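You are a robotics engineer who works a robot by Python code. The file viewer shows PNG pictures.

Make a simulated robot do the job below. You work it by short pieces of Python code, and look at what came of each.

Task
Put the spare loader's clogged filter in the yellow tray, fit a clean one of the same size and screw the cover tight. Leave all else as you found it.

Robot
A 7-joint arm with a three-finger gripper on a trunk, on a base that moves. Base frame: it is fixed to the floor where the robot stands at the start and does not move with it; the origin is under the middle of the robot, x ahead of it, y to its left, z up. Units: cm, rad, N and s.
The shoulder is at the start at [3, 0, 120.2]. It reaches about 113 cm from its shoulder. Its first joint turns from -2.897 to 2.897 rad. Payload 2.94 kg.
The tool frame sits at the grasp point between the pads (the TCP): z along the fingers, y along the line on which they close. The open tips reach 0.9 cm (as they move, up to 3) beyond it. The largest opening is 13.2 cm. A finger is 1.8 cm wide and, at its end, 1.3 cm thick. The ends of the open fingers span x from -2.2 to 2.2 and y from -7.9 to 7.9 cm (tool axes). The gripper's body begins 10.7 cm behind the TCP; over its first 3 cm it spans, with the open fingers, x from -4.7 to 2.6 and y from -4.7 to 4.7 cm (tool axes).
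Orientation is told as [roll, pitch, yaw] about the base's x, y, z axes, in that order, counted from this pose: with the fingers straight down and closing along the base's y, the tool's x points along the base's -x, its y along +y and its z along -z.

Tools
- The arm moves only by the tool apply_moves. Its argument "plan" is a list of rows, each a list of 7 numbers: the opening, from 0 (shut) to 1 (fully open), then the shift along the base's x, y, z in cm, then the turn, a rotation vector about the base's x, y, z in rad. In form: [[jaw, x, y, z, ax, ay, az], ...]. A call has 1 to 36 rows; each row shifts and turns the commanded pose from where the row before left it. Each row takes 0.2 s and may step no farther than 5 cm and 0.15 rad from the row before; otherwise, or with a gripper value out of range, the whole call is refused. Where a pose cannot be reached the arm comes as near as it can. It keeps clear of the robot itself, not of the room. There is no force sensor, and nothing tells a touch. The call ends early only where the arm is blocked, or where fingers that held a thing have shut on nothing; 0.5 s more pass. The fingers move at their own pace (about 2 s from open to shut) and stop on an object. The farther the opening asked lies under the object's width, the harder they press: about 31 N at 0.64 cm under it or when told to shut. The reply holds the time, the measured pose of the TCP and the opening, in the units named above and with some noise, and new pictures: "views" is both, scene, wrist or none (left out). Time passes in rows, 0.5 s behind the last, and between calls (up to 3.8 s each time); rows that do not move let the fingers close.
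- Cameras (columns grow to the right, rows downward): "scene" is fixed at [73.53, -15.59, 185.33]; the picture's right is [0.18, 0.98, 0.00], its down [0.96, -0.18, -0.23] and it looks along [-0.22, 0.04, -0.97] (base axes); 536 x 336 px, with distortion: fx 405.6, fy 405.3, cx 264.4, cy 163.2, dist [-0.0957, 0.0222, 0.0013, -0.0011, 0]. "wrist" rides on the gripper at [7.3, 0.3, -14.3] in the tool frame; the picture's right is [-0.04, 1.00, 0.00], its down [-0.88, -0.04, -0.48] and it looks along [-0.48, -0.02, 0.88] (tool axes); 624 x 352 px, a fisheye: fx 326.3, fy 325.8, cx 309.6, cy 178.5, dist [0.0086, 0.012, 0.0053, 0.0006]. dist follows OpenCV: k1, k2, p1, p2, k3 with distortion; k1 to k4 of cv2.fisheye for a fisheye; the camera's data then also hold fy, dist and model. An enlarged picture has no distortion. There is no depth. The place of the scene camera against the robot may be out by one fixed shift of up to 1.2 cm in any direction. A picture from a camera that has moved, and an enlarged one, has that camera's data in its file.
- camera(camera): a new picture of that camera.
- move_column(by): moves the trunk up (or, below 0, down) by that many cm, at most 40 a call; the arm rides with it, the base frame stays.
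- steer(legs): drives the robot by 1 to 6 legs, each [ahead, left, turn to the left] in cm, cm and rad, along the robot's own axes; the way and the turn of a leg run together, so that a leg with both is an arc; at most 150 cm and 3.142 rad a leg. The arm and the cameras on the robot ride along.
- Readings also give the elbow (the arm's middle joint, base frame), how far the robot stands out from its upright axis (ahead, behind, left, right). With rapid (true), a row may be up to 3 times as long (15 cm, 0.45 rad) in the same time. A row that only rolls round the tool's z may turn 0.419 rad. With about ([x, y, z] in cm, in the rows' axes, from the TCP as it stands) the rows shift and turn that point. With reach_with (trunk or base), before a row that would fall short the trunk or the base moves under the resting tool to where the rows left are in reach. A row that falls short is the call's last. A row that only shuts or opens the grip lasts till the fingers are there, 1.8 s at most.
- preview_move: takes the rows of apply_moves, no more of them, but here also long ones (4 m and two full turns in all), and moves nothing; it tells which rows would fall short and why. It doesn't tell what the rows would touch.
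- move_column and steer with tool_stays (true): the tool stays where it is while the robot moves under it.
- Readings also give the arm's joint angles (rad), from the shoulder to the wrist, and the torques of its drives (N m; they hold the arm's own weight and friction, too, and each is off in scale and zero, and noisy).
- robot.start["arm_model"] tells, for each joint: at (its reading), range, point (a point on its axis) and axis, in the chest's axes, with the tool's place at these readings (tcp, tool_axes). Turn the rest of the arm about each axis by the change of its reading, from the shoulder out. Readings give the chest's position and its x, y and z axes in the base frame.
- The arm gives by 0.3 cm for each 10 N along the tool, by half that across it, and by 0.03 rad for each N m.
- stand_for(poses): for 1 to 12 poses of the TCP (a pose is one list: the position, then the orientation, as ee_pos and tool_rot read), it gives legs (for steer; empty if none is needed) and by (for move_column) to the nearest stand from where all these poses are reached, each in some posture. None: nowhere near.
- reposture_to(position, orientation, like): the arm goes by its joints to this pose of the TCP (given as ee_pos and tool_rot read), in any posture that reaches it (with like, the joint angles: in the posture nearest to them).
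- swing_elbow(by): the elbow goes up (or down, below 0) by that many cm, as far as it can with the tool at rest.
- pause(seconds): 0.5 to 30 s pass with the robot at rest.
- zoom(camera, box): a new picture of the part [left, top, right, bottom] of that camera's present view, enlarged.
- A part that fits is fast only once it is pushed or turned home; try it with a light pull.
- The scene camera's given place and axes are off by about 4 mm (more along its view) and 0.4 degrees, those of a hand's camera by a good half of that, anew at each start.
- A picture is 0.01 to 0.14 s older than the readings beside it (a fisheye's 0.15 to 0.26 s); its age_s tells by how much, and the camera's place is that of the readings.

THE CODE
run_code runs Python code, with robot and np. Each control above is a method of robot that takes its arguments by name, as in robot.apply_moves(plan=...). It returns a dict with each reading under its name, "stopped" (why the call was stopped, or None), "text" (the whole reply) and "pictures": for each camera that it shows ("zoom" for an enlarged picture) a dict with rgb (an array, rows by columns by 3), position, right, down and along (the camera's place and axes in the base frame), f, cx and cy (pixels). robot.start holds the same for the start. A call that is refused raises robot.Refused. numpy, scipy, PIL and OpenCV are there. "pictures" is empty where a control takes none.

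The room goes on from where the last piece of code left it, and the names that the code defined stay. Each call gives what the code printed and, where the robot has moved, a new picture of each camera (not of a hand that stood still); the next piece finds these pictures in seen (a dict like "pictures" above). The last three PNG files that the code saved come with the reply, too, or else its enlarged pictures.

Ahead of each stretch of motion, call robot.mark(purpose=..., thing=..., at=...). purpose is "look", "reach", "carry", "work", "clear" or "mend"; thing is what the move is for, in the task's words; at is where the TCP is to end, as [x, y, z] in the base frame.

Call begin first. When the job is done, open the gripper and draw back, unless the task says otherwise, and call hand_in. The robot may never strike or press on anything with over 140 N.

Request:
begin()

```text
The code runs in /workdir/runs/start0.
time_s: 0.0
ee_pos: [30.74, -33.47, 119.41]
tool_rot: [0.001, 0.001, 0.001]
finger_gap: 13.19
joint angles: [0.88, -0.124, 0.314, 1.908, 0.002, 1.042, -0.881]
joint torques: [-0.37, -16.19, -18.54, -11.99, 0.14, 0.42, -0.25]
elbow: [6.22, -4.4, 163.88]
trunk travel left (down, up): [-26.6, 27.4]
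robot x, y, heading: [-0.27, 0.03, 0.006]
stands out: [37.2, 27.0, 27.1, 42.4]
chest position: [0.28, -0.07, 120.13]
chest axes: [[1.0, 0.0, -0.0021], [0.0, 1.0, 0.001], [0.0021, -0.001, 1.0]]
at 0 s; pictures: scene, wrist
```

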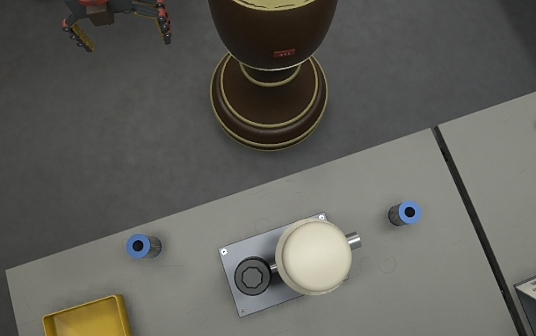

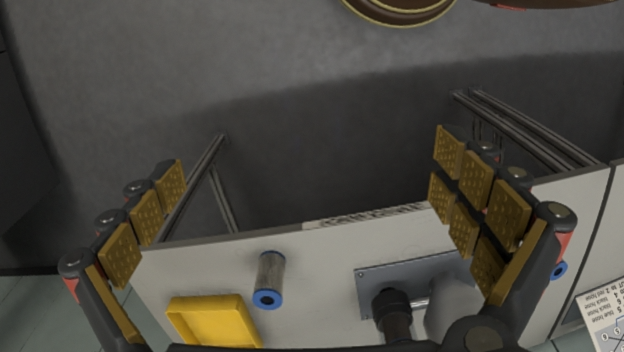

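```python
print(robot.start.keys())
print(robot.start['text'])
print(robot.start['arm_model'])
for k,v in robot.start['pictures'].items():
    print(k,{a:(b if a!='rgb' else b.shape) for a,b in v.items()})
from PIL import Image
def save(p,name,s=1):
    im=Image.fromarray(np.asarray(p['rgb']).astype('uint8'))
    if s!=1: im=im.resize((int(im.width*s),int(im.height*s)),Image.LANCZOS)
    im.save(name)
save(robot.start['pictures']['scene'],'a.png',2.5)
save(robot.start['pictures']['wrist'],'b.png',2.5)
```

```text
dict_keys(['stopped', 'text', 'time_s', 'ee_pos', 'tool_rot', 'finger_gap', 'joint angles', 'joint torques', 'elbow', 'trunk travel left (down, up)', 'robot x, y, heading', 'stands out', 'chest position', 'chest axes', 'pictures', 'arm_model'])
time_s: 0.0
ee_pos: [30.74, -33.47, 119.41]
tool_rot: [0.001, 0.001, 0.001]
finger_gap: 13.19
joint angles: [0.88, -0.124, 0.314, 1.908, 0.002, 1.042, -0.881]
joint torques: [-0.37, -16.19, -18.54, -11.99, 0.14, 0.42, -0.25]
elbow: [6.22, -4.4, 163.88]
trunk travel left (down, up): [-26.6, 27.4]
robot x, y, heading: [-0.27, 0.03, 0.006]
stands out: [37.2, 27.0, 27.1, 42.4]
chest position: [0.28, -0.07, 120.13]
chest axes: [[1.0, 0.0, -0.0021], [0.0, 1.0, 0.001], [0.0021, -0.001, 1.0]]
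{'at': [0.88034, -0.12322, 0.31398, 1.90817, 0.00087, 1.04214, -0.88069], 'range': [[-2.86234, 2.86234], [-1.46608, 2.05949], [-0.45379, 1.65806], [0.03491, 2.56563], [-2.86234, 2.86234], [-2.00713, 2.00713], [-3.00197, 3.00197]], 'point': [[2.78, 0.1, -17.69], [2.75, 0.11, 0.11], [0.95, 2.26, 22.3], [6.2, -4.14, 43.48], [14.81, -14.55, 40.44], [30.28, -33.26, 26.35], [30.31, -33.26, 19.35]], 'axis': [[0.0021, -0.001, -1.0], [0.7709, 0.637, 0.001], [0.7709, 0.637, 0.001], [0.7709, 0.637, 0.001], [0.5512, -0.6664, -0.5021], [0.7712, 0.6366, 0.0018], [0.0031, -0.0009, -1.0]], 'slides': [False, False, False, False, False, False, False], 'tcp': [30.37, -33.28, -0.45], 'tool_axes': [[-1.0, 0.0, -0.0031], [0.0, 1.0, -0.0009], [0.0031, -0.0009, -1.0]]}
scene {'position': array([ 73.53, -15.59, 185.33]), 'right': array([0.1809, 0.9835, 0.    ]), 'down': array([ 0.9575, -0.1761, -0.2283]), 'along': array([-0.2246,  0.0413, -0.9736]), 'f': 405.6, 'cx': 264.4, 'cy': 163.2, 'fy': 405.3, 'dist': array([-0.0957,  0.0222,  0.0013, -0.0011,  0.    ]), 'model': 'radial', 'age_s': 0.117, 'rgb': (336, 536, 3)}
wrist {'position': array([ 23.57, -33.24, 133.71]), 'right': array([4.250e-02, 9.991e-01, 2.000e-04]), 'down': array([ 0.8791, -0.0376,  0.4751]), 'along': array([ 0.4747, -0.02  , -0.88  ]), 'f': 326.3, 'cx': 309.6, 'cy': 178.5, 'fy': 325.8, 'dist': array([0.0086, 0.012 , 0.0053, 0.0006]), 'model': 'fisheye', 'age_s': 0.156, 'rgb': (352, 624, 3)}
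at 0 s; pictures: a.png, b.png
```

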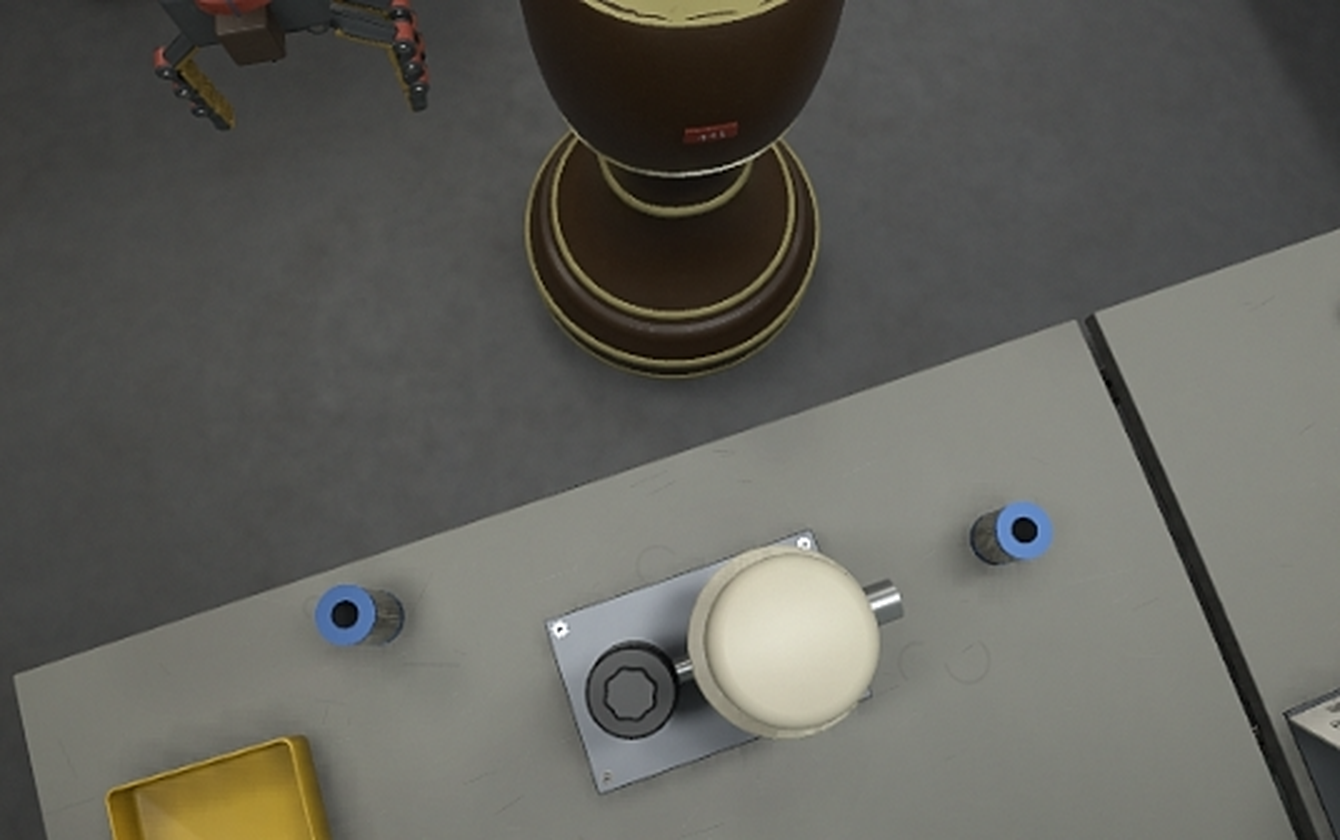

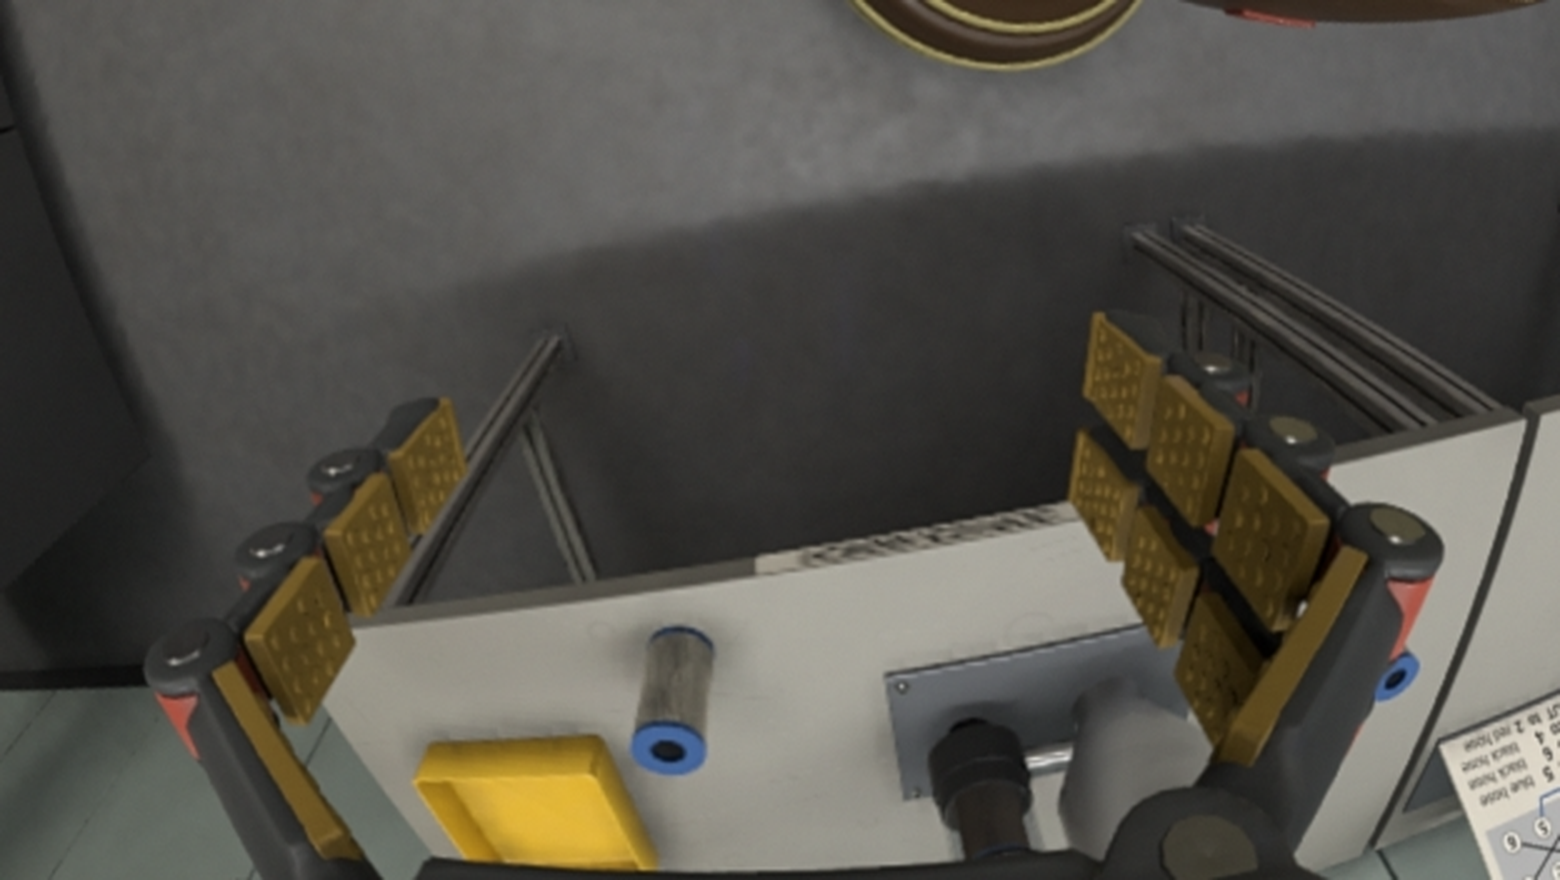

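```python
def z(cam,box,name=None,s=1):
    r=robot.zoom(camera=cam,box=box)
    p=r['pictures']['zoom']
    if name: save(p,name,s)
    return p
p1=z('scene',[200,190,380,330],'a.png',2)
print({a:(b if a!='rgb' else b.shape) for a,b in p1.items()})
p2=z('wrist',[290,170,450,260],'b.png',2)
p3=z('wrist',[330,230,510,352],'c.png',2)
print({a:(b if a!='rgb' else b.shape) for a,b in p3.items()})
```

```text
{'position': array([ 73.53, -15.59, 185.33]), 'right': array([0.1809, 0.9835, 0.    ]), 'down': array([ 0.9575, -0.1761, -0.2283]), 'along': array([-0.2246,  0.0413, -0.9736]), 'f': 935.0, 'cx': 206.8, 'cy': -61.9, 'age_s': 0.117, 'rgb': (332, 536, 3)}
{'position': array([ 23.57, -33.24, 133.71]), 'right': array([4.250e-02, 9.991e-01, 2.000e-04]), 'down': array([ 0.8791, -0.0376,  0.4751]), 'along': array([ 0.4747, -0.02  , -0.88  ]), 'f': 867.0, 'cx': -54.8, 'cy': -51.5, 'age_s': 0.156, 'rgb': (624, 624, 3)}
at 0 s; pictures: a.png, b.png, c.png
```

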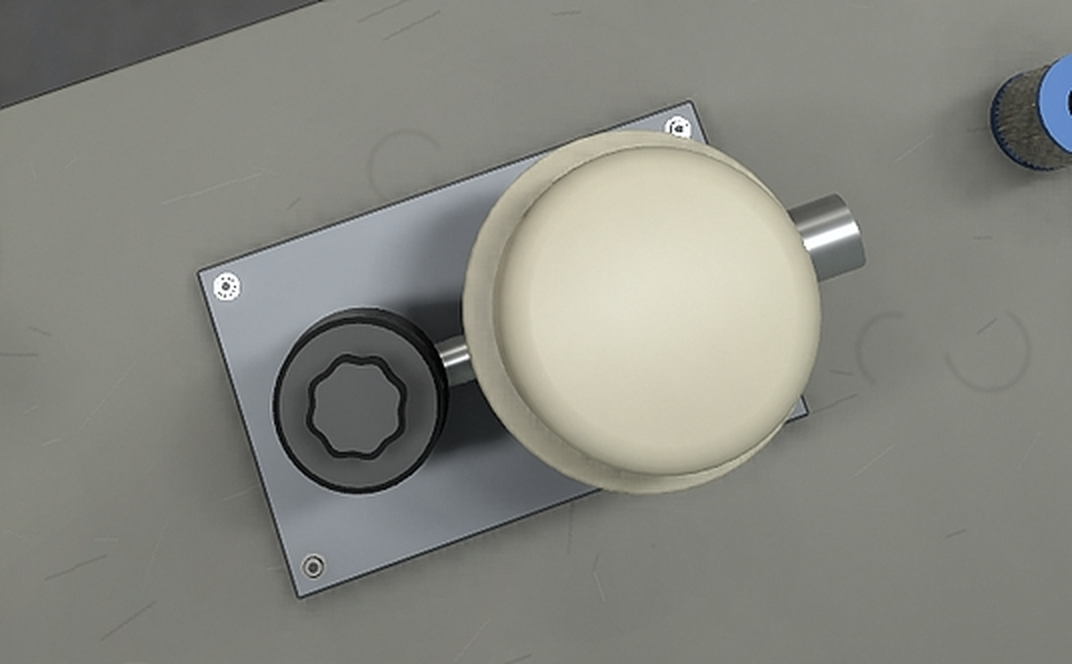

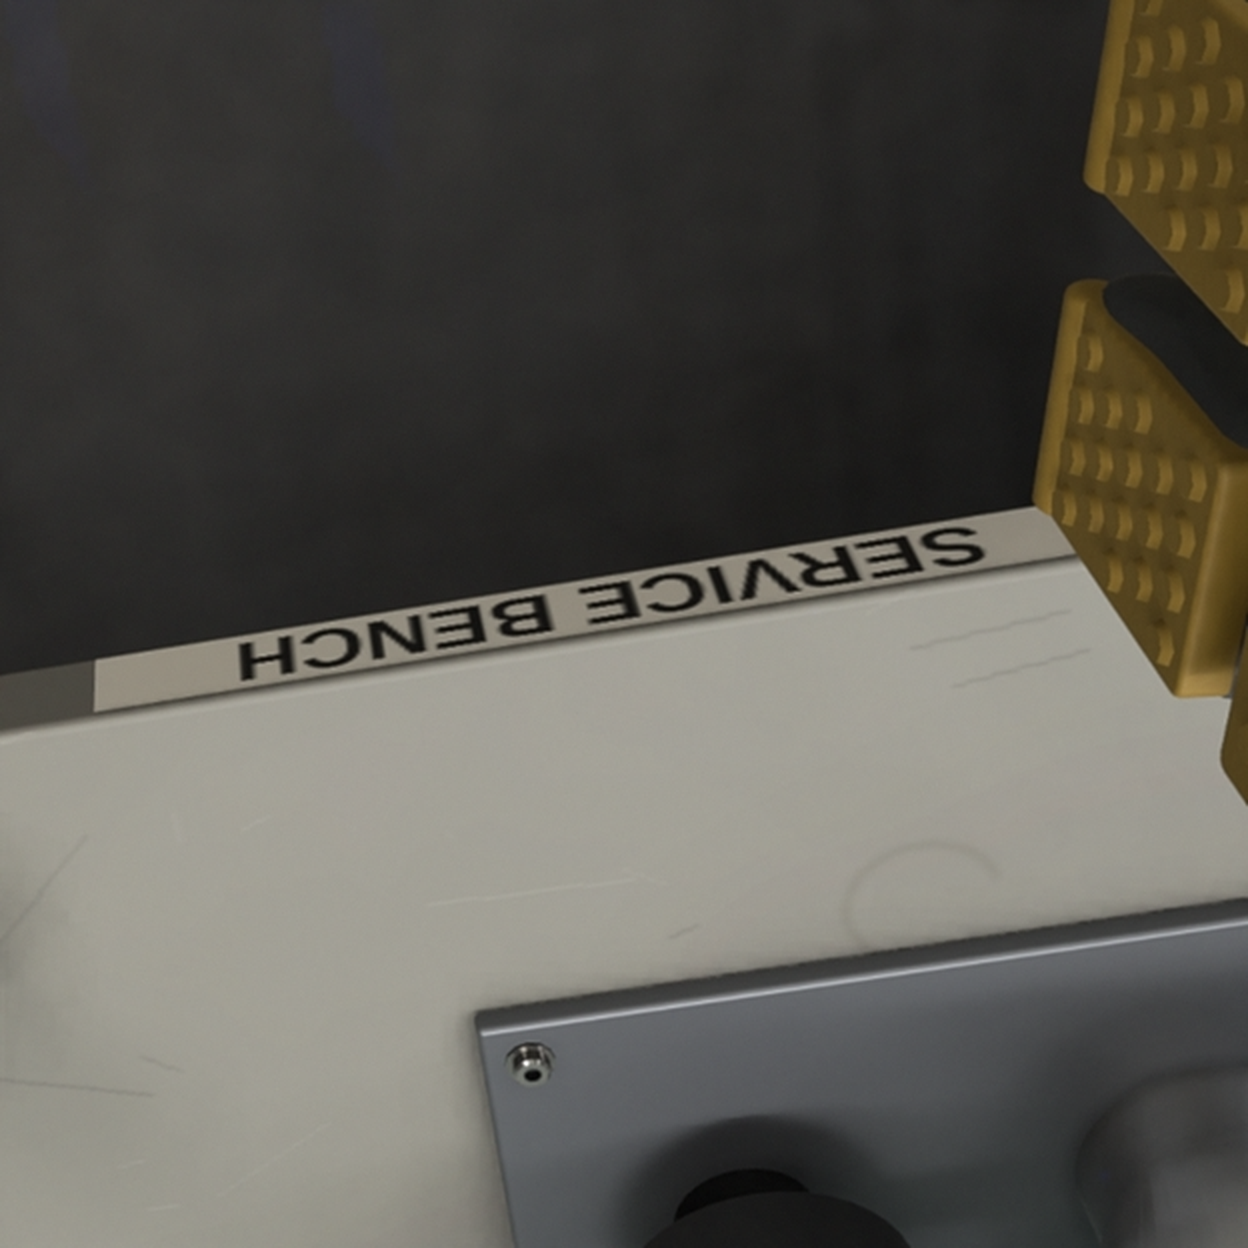

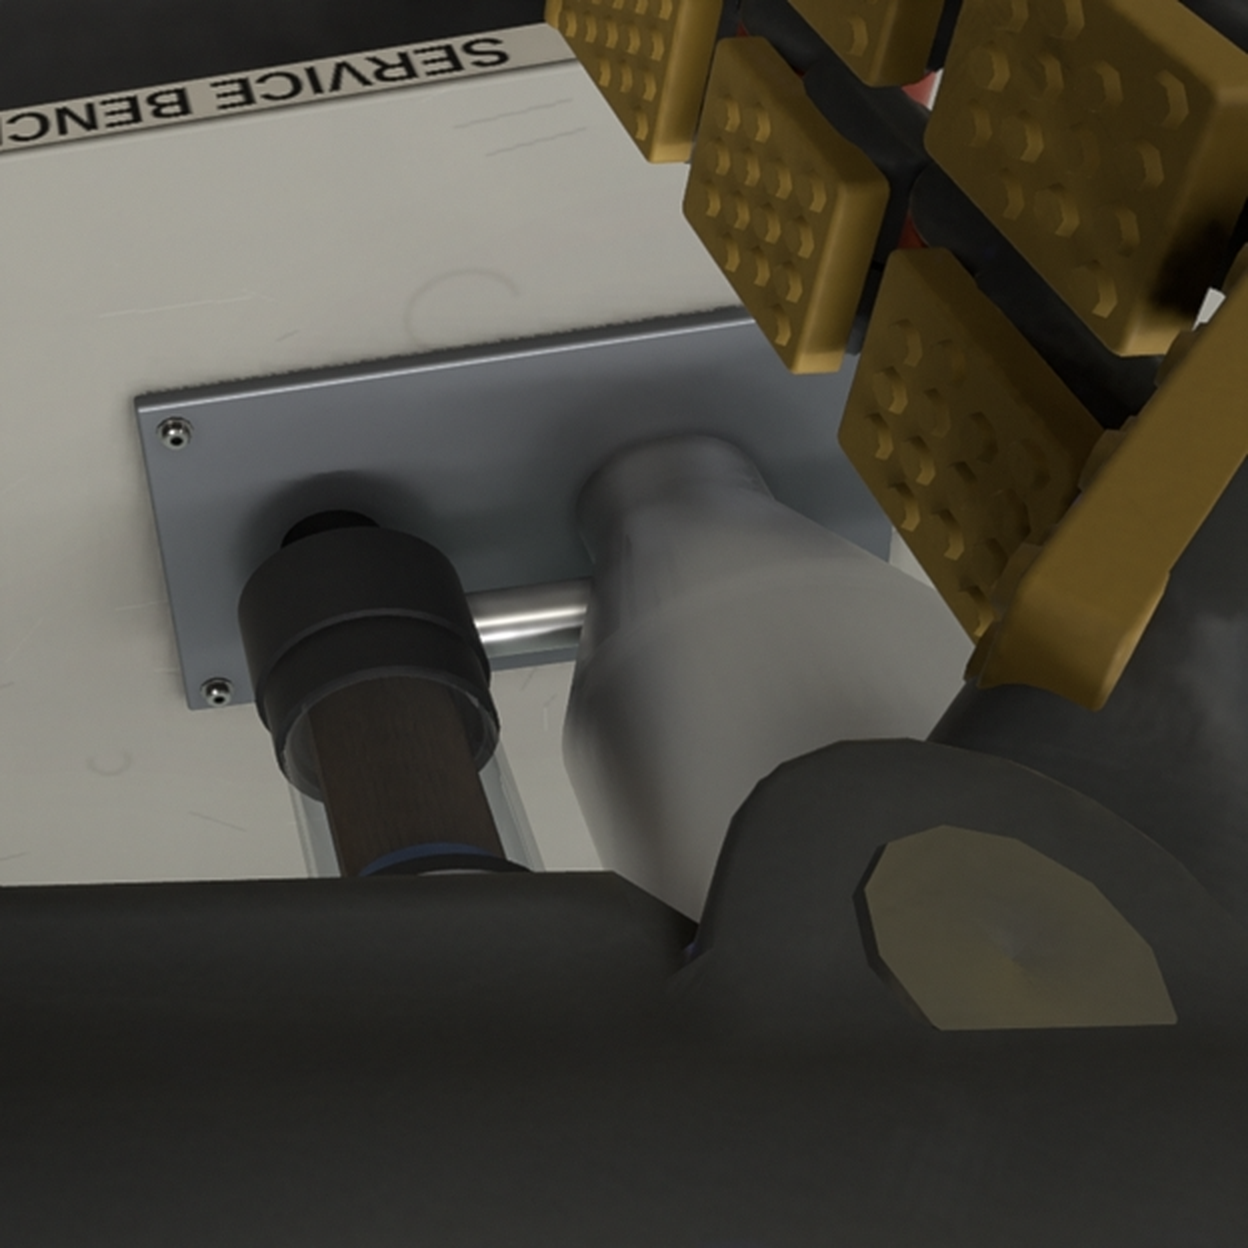

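```python
p1=z('wrist',[235,240,305,320],'a.png',1.5)
p2=z('scene',[375,190,435,235],'b.png',2)
p3=z('wrist',[530,240,624,352],'c.png',1.5)
```

```text
at 0 s; pictures: a.png, b.png, c.png
```

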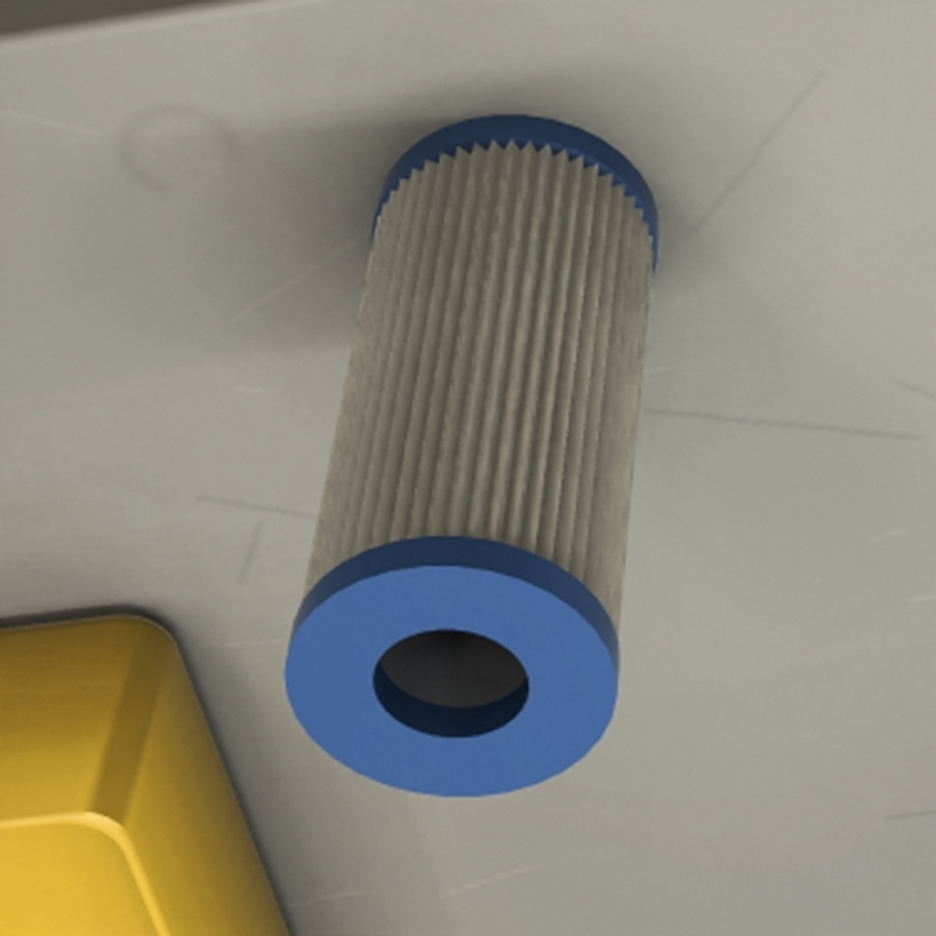

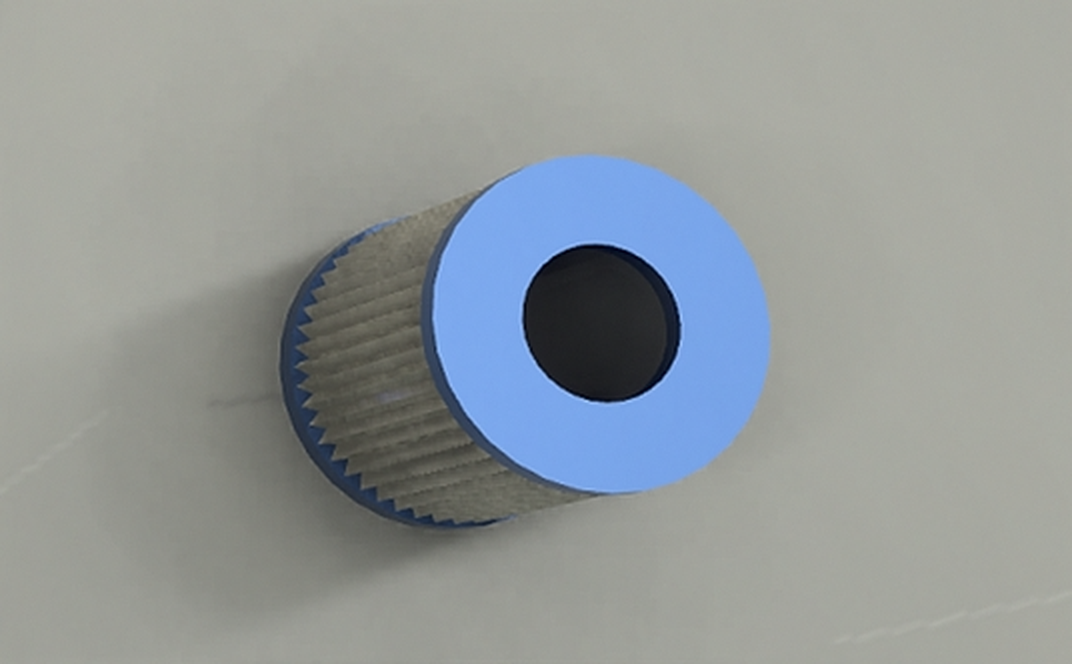

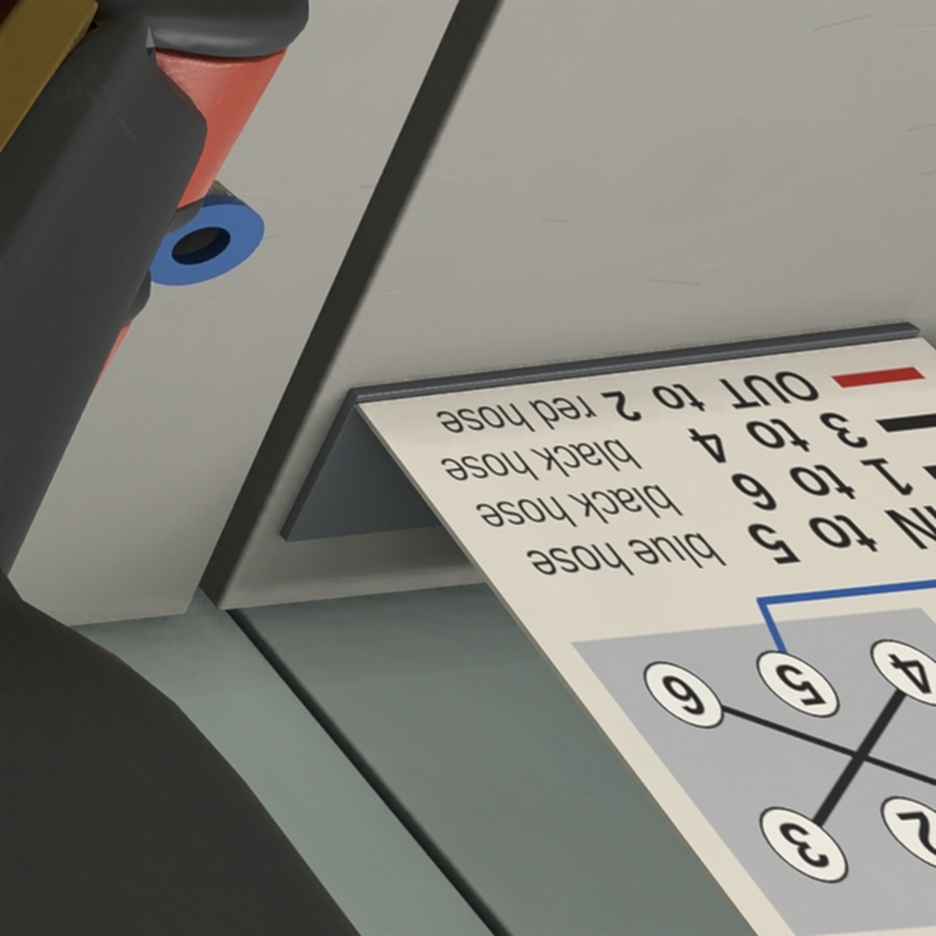

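```python
import cv2
from scipy.spatial.transform import Rotation as Rot
from scipy.optimize import least_squares
def camR(p): 
    R=np.array([p['right'],p['down'],p['along']],float).T
    u,s,vt=np.linalg.svd(R); return u@vt
def Kmat(p): return np.array([[p['f'],0,p['cx']],[0,p.get('fy',p['f']),p['cy']],[0,0,1.]])
def ray(p,uv):
    uv=np.array(uv,float).reshape(-1,1,2); m=p.get('model')
    if m=='fisheye': n=cv2.fisheye.undistortPoints(uv,Kmat(p),np.array(p['dist'],float))
    elif m: n=cv2.undistortPoints(uv,Kmat(p),np.array(p['dist'],float))
    else: n=(uv-[p['cx'],p['cy']])/p['f']
    n=n.reshape(-1,2); d=np.c_[n,np.ones(len(n))]@camR(p).T
    d/=np.linalg.norm(d,axis=1)[:,None]
    return d if len(d)>1 else d[0]
def proj(p,X):
    X=np.array(X,float).reshape(-1,3); c=(X-p['position'])@camR(p); m=p.get('model')
    if m=='fisheye': uv=cv2.fisheye.projectPoints(c.reshape(-1,1,3),np.zeros(3),np.zeros(3),Kmat(p),np.array(p['dist'],float))[0]
    elif m: uv=cv2.projectPoints(c,np.zeros(3),np.zeros(3),Kmat(p),np.array(p['dist'],float))[0]
    else: uv=c[:,:2]/c[:,2:]*p['f']+[p['cx'],p['cy']]
    uv=uv.reshape(-1,2); return uv if len(uv)>1 else uv[0]
def onz(p,uv,zz):
    d=ray(p,uv); o=np.array(p['position'],float)
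    return o+d*((zz-o[2])/d[...,2:3])
def tri(obs):
    A=np.zeros((3,3));b=np.zeros(3)
    for p,uv in obs:
        d=ray(p,uv);M=np.eye(3)-np.outer(d,d);A+=M;b+=M@p['position']
    X=np.linalg.solve(A,b)
    return X,[round(float(np.linalg.norm(np.cross(X-p['position'],ray(p,uv)))),2) for p,uv in obs]
np.set_printoptions(precision=2,suppress=True)
wA=p1; sB=p2; wB=p3
sA=z('scene',[115,222,175,268],'a.png',2)
sH=z('scene',[215,240,295,320],'b.png',2)
wH=z('wrist',[345,255,435,352],'c.png',2)
print(tri([(sB,(601/2,323/2)),(wB,(201/1.5,245/1.5))]))
print(sA['rgb'].shape,sH['rgb'].shape)
```

```text
(array([69.76, 18.53, 94.69]), [0.03, 0.03])
(332, 536, 3) (332, 536, 3)
at 0 s; pictures: a.png, b.png, c.png
```

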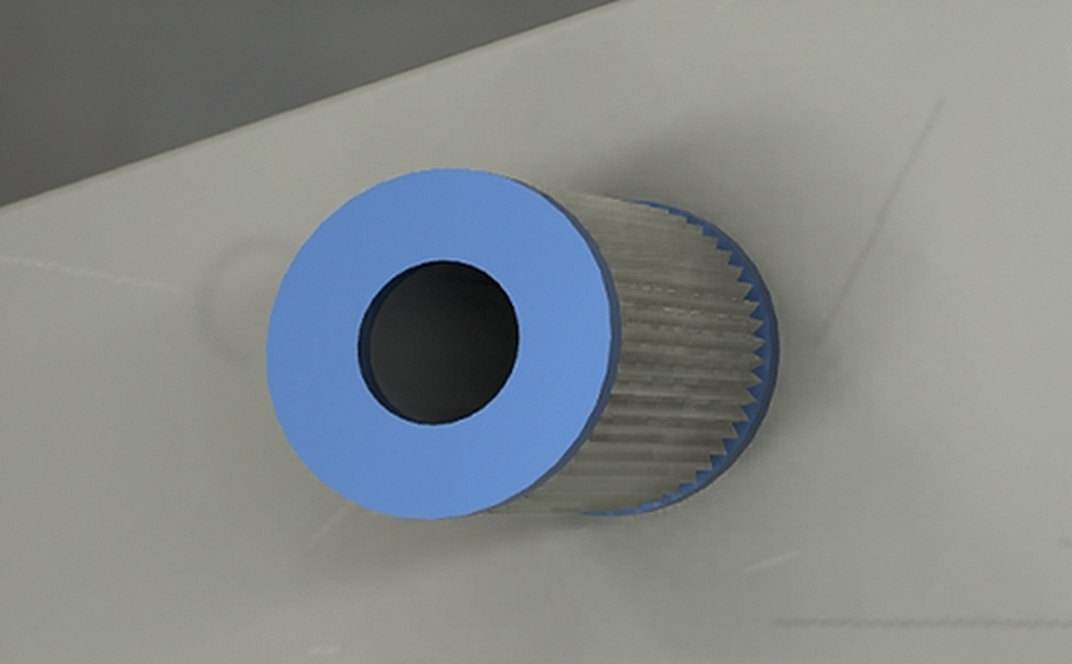

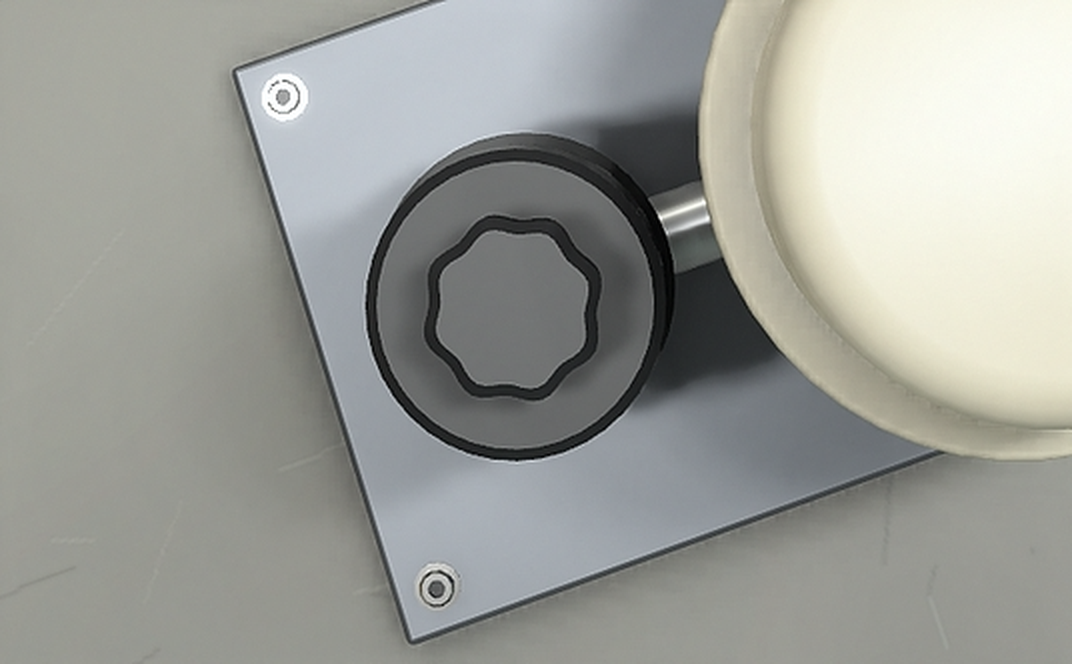

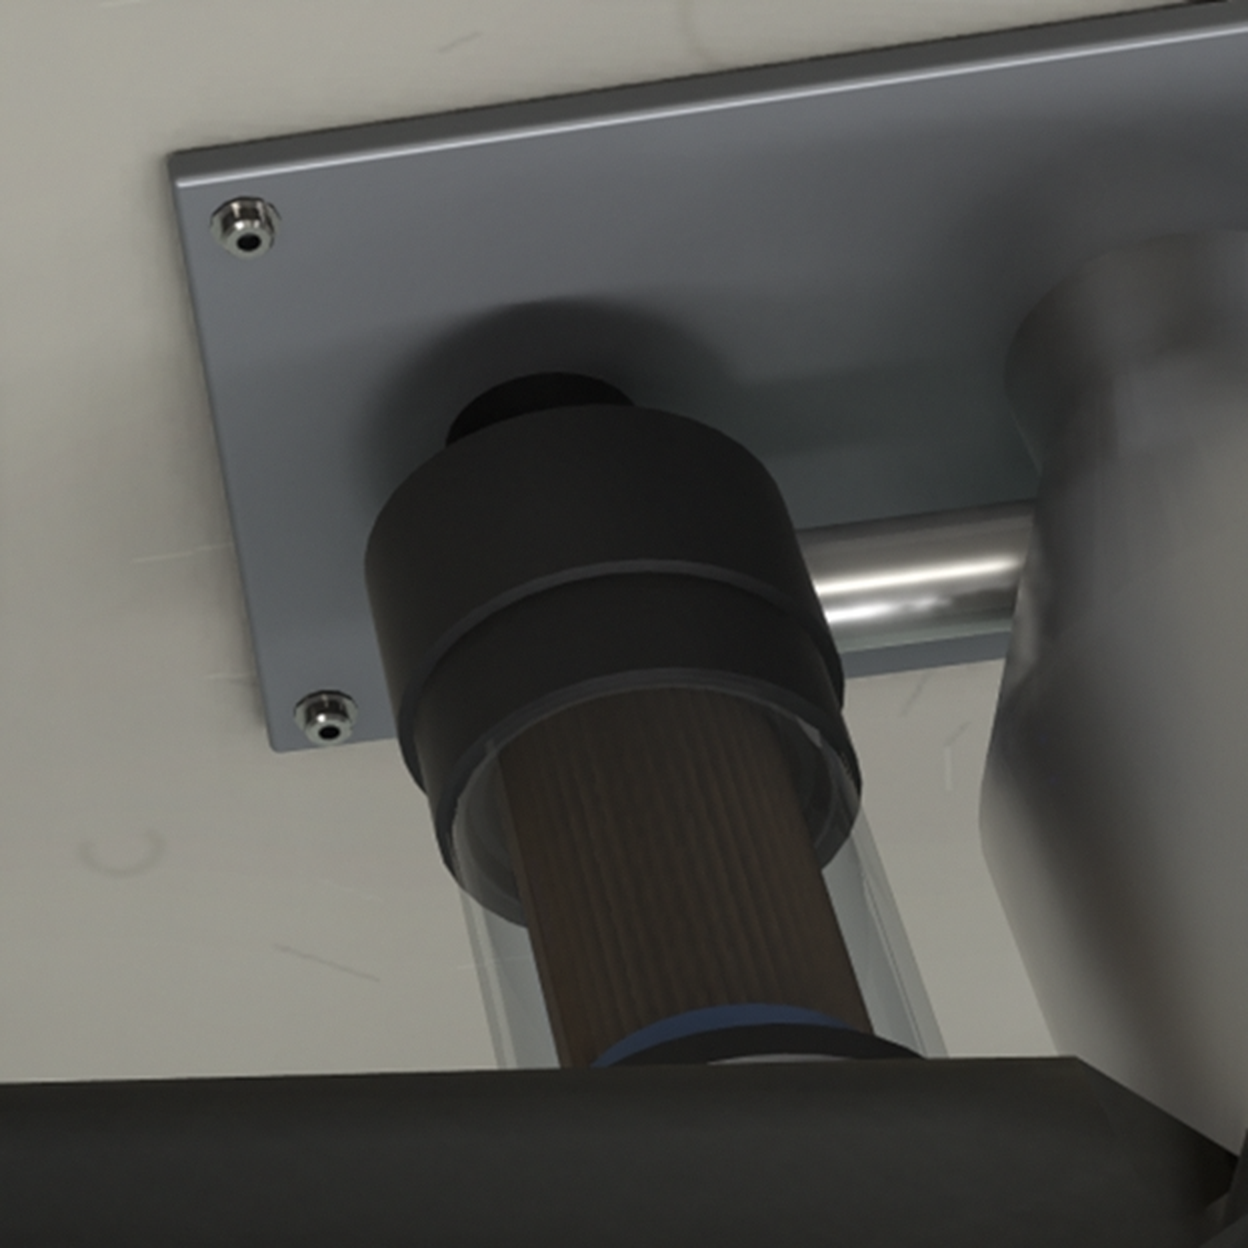

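```python
def P(x,y,s): return ((x+.5)/s-.5,(y+.5)/s-.5)
print('A top',tri([(sA,P(439,343,2)),(wA,P(451,683,1.5))]))
print('bolt1',tri([(sH,P(283,97,2)),(wH,P(248,242,2))]))
print('bolt2',tri([(sH,P(436,589,2)),(wH,P(329,732,2))]))
print('plate c',tri([(sH,P(236,72,2)),(wH,P(178,186,2))]))
print('scr',tri([(sA,P(943,101,2)),(wA,P(825,72,1.5))]), tri([(sA,P(775,622,2)),(wA,P(645,410,1.5))]))
def circ(p,pts,s,zz):
    X=onz(p,[P(x,y,s) for x,y in pts],zz)[:,:2]
    A=np.c_[2*X,np.ones(len(X))];c=np.linalg.lstsq(A,(X**2).sum(1),rcond=None)[0]
    r=np.sqrt(c[2]+c[0]**2+c[1]**2)
    return c[:2],round(2*r,2)
for zz in (97,98):
    print(circ(sA,[(267,350),(445,168),(611,335),(432,519)],2,zz),circ(wA,[(285,672),(455,566),(618,690),(460,797)],1.5,zz))
print(circ(sB,[(433,315),(592,155),(770,330),(612,493)],2,94.7))
```

```text
A top (array([ 66.29, -42.03,  97.45]), [0.16, 0.16])
bolt1 (array([ 70.48, -24.87,  88.38]), [0.16, 0.16])
bolt2 (array([ 84.5 , -22.74,  88.46]), [0.11, 0.11])
plate c (array([ 69.51, -26.15,  87.87]), [0.16, 0.16])
scr (array([ 62.97, -36.18,  87.16]), [0.18, 0.18]) (array([ 71.04, -40.06,  87.21]), [0.17, 0.17])
(array([ 66.24, -42.  ]), np.float64(5.25)) (array([ 66.91, -42.3 ]), np.float64(5.3))
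(array([ 66.32, -41.7 ]), np.float64(5.19)) (array([ 65.73, -42.05]), np.float64(5.16))
(array([69.73, 18.55]), np.float64(5.24))
at 0 s; pictures: none, as the robot has not moved
```

```python
for zz in (100,105,108,110,112): print(zz,onz(sH,P(513,308,2),zz), circ(sH,[(367,305),(517,150),(665,305),(515,461)],2,zz), circ(sH,[(425,330),(602,285),(490,214),(535,401)],2,zz))
ax=np.array([77.5,-19.9])
def zfront(p,uv,ax,r):
    d=ray(p,uv);o=p['position']
    a=d[0]**2+d[1]**2;b=2*d[:2]@(o[:2]-ax);c=((o[:2]-ax)**2).sum()-r*r
    t=(-b-np.sqrt(b*b-4*a*c))/2/a
    return o+t*d
def sil(p,uv,ax):
    d=ray(p,uv)[:2];d/=np.linalg.norm(d);v=ax-p['position'][:2]
    return round(float(-(d[0]*v[1]-d[1]*v[0])),2)
for n,l,r_ in [('body',(380,640),(815,590)),('collar',(432,830),(855,755)),('glass',(480,990),(910,950)),('filter',(540,980),(845,950))]:
    print(n,sil(wH,P(*l,2),ax),sil(wH,P(*r_,2),ax))
for n,uv,r_ in [('bodybot',(590,405),4.0),('bodytop',(640,559),4.0),('collarbot',(645,573),3.7),('collartop',(675,668),3.7),('bluebot',(750,1004),2.6),('lidbot',(770,1024),3.5)]:
    print(n,zfront(wH,P(*uv,2),ax,r_))
```

```text
100 [ 76.95 -18.77 100.  ] (array([ 76.87, -18.68]), np.float64(7.49)) (array([ 76.92, -18.75]), np.float64(4.61))
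105 [ 76.75 -18.58 105.  ] (array([ 76.67, -18.5 ]), np.float64(7.05)) (array([ 76.72, -18.57]), np.float64(4.34))
108 [ 76.63 -18.47 108.  ] (array([ 76.56, -18.39]), np.float64(6.79)) (array([ 76.6 , -18.46]), np.float64(4.18))
110 [ 76.55 -18.4  110.  ] (array([ 76.48, -18.32]), np.float64(6.61)) (array([ 76.52, -18.38]), np.float64(4.07))
112 [ 76.47 -18.32 112.  ] (array([ 76.4 , -18.24]), np.float64(6.44)) (array([ 76.45, -18.31]), np.float64(3.96))
body -2.81 5.27
collar -2.6 4.98
glass -2.36 4.78
filter -1.33 3.76
bodybot [ 73.71 -18.63  89.67]
bodytop [ 73.74 -18.54  93.14]
collarbot [ 74.11 -18.42  93.15]
collartop [ 74.12 -18.39  95.12]
bluebot [ 75.35 -18.44 100.5 ]
lidbot [ 74.28 -18.53 101.52]
at 0 s; pictures: none, as the robot has not moved
```

```python
ax=np.array([76.7,-18.85])
for n,l,r_ in [('body',(380,640),(815,590)),('collar',(432,830),(855,755)),('glass',(480,990),(910,950)),('filter',(540,980),(845,950))]:
    print(n,sil(wH,P(*l,2),ax),sil(wH,P(*r_,2),ax))
for n,uv,r_ in [('bodybot',(590,405),4.0),('bodytop',(640,559),4.0),('collarbot',(645,573),3.75),('collartop',(675,668),3.75),('bluebot',(750,1004),2.6),('lidbot',(770,1024),3.55)]:
    print(n,zfront(wH,P(*uv,2),ax,r_))
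S0=robot.start['pictures']['scene'];W0=robot.start['pictures']['wrist']
sT=z('scene',[30,270,150,336],'a.png',2)
wT=z('wrist',[150,270,280,352],'b.png',2)
sL=z('scene',[200,190,380,330],'c.png',2)
for zz in (105,110,115,120): print(zz,circ(sL,[(463,320),(630,130),(640,494)],2,zz),circ(sL,[(494,310),(660,145),(821,310),(655,476)],2,zz))
```

```text
body -3.99 4.02
collar -3.78 3.72
glass -3.55 3.53
filter -2.52 2.52
bodybot [ 72.7  -18.92  90.56]
bodytop [ 72.7  -18.85  93.98]
collarbot [ 72.95 -18.76  94.07]
collartop [ 72.95 -18.73  96.01]
bluebot [ 74.1 -18.8 101.3]
lidbot [ 73.15 -18.86 102.24]
105 (array([74.95, -6.24]), np.float64(14.85)) (array([75.05, -5.51]), np.float64(13.6))
110 (array([74.86, -6.82]), np.float64(13.92)) (array([74.96, -6.14]), np.float64(12.75))
115 (array([74.77, -7.41]), np.float64(13.0)) (array([74.86, -6.77]), np.float64(11.91))
120 (array([74.69, -7.99]), np.float64(12.07)) (array([74.77, -7.39]), np.float64(11.06))
at 0 s; pictures: a.png, b.png, c.png
```

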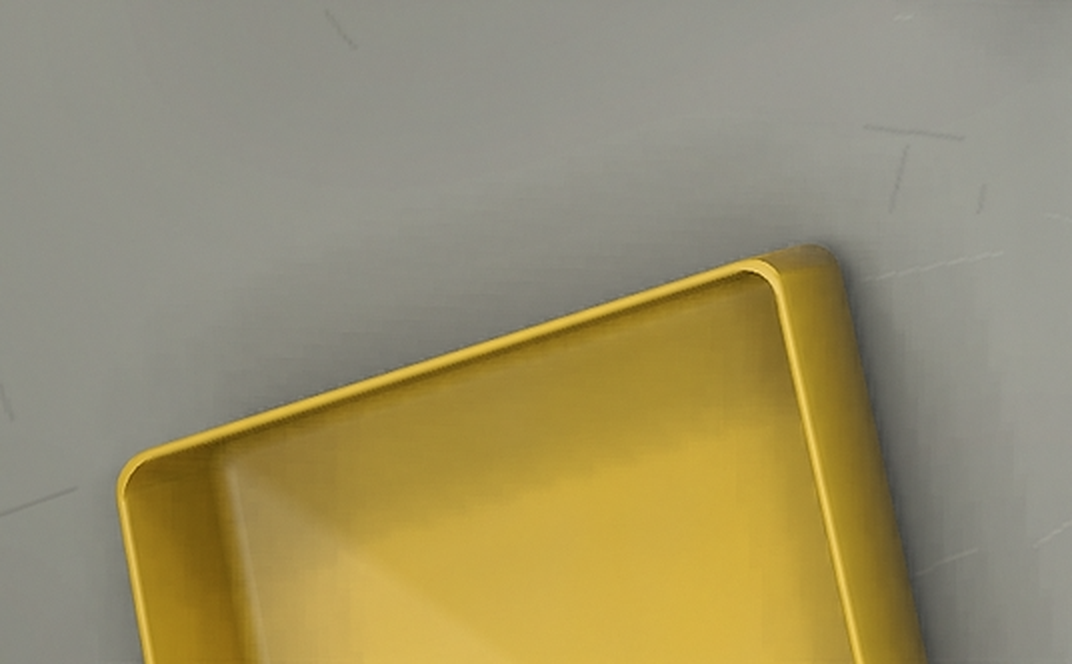

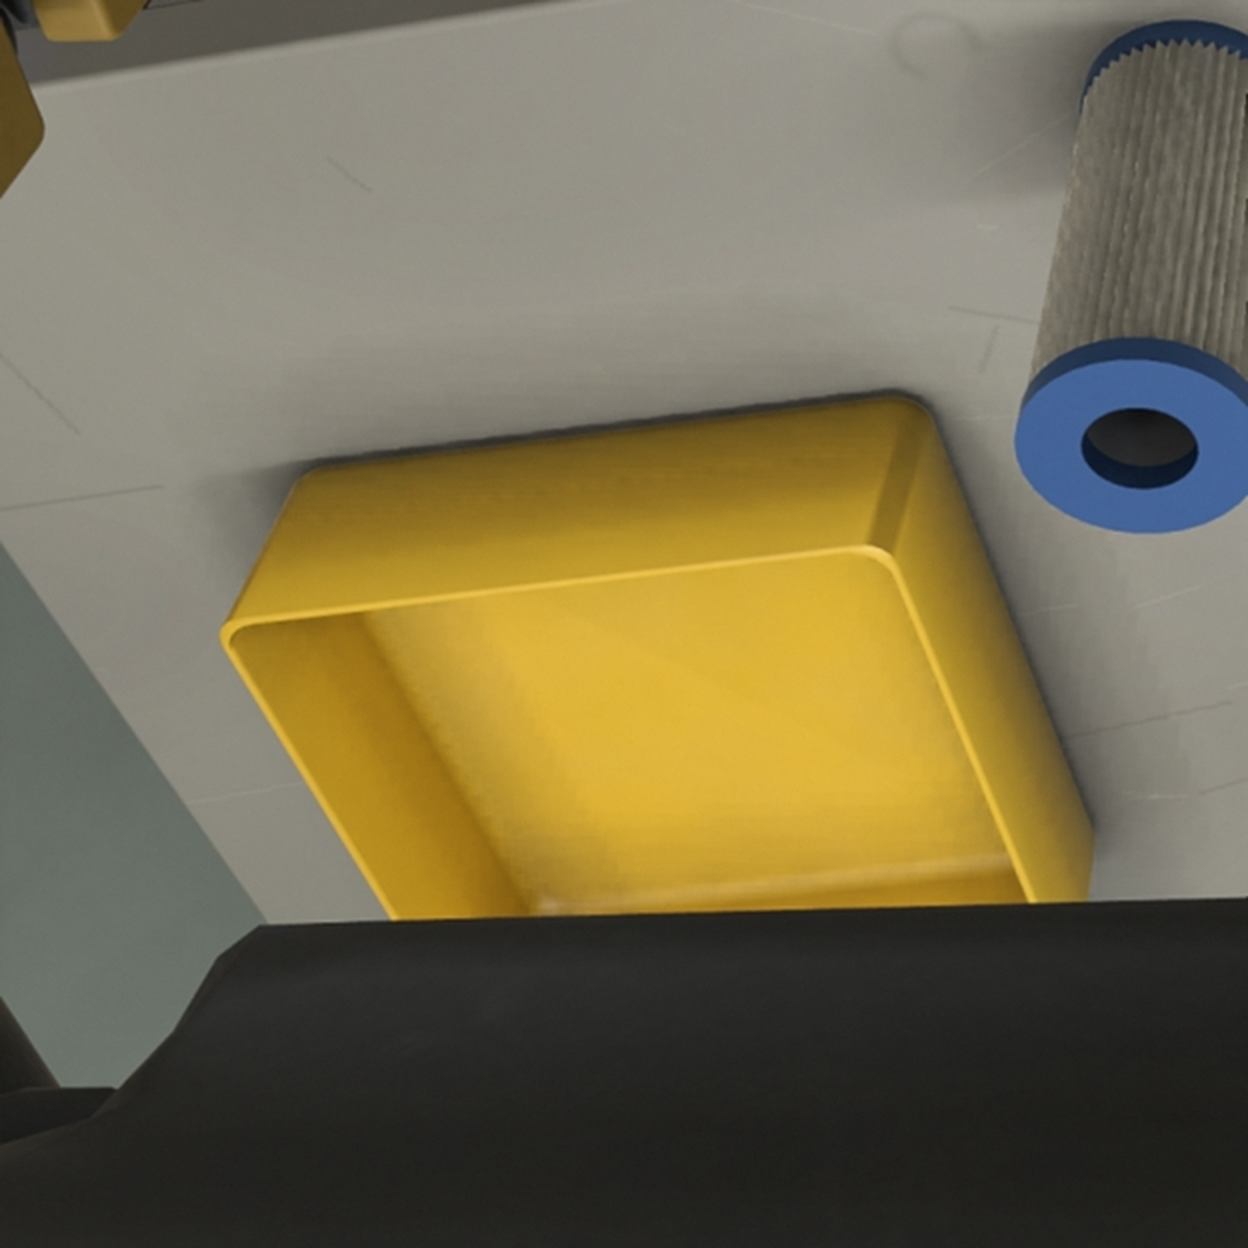

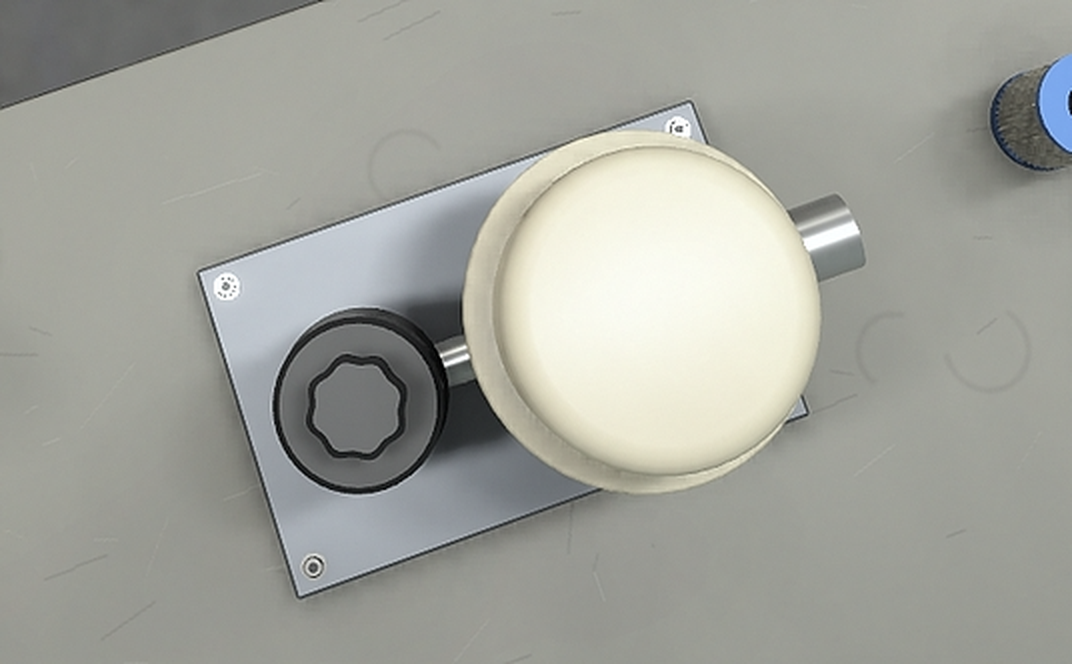

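```python
print('tray',tri([(sT,P(768,268,2)),(wT,P(885,553,2))]),tri([(sT,P(128,465,2)),(wT,P(228,628,2))]))
print(onz(wT,P(1093,830,2),87.2),onz(wT,P(535,905,2),87.5),onz(wT,P(925,405,2),87.2),onz(wT,P(305,470,2),87.2))
sG=z('scene',[40,0,200,90],'a.png',2)
wL=z('wrist',[330,230,510,352],'b.png',2)
for a in ([74.9,-6.0],[74.9,-7.0],[74.8,-7.5]):
    a=np.array(a)
    print(a,[sil(wL,P(*q,2),a) for q in [(580,530),(765,480),(570,775),(605,868)]], zfront(wL,P(680,433,2),a,3.3), zfront(wL,P(790,567,2),a,6.0))
```

```text
tray (array([ 76.03, -50.08,  92.13]), [0.1, 0.1]) (array([ 77.87, -66.84,  92.31]), [0.1, 0.1])
[ 94.79 -47.91  87.2 ] [ 97.26 -65.15  87.5 ] [ 76.56 -50.24  87.2 ] [ 78.33 -67.26  87.2 ]
[74.9 -6. ] [-3.91, 2.84, -7.42, -7.41] [71.67 -6.66 87.65] [68.98 -6.98 95.89]
[74.9 -7. ] [-2.99, 3.7, -6.48, -6.48] [71.61 -6.69 87.7 ] [68.9  -7.03 95.96]
[74.8 -7.5] [-2.58, 4.08, -6.05, -6.05] [71.6  -6.7  87.72] [68.82 -7.08 96.03]
at 0 s; pictures: a.png, b.png
```

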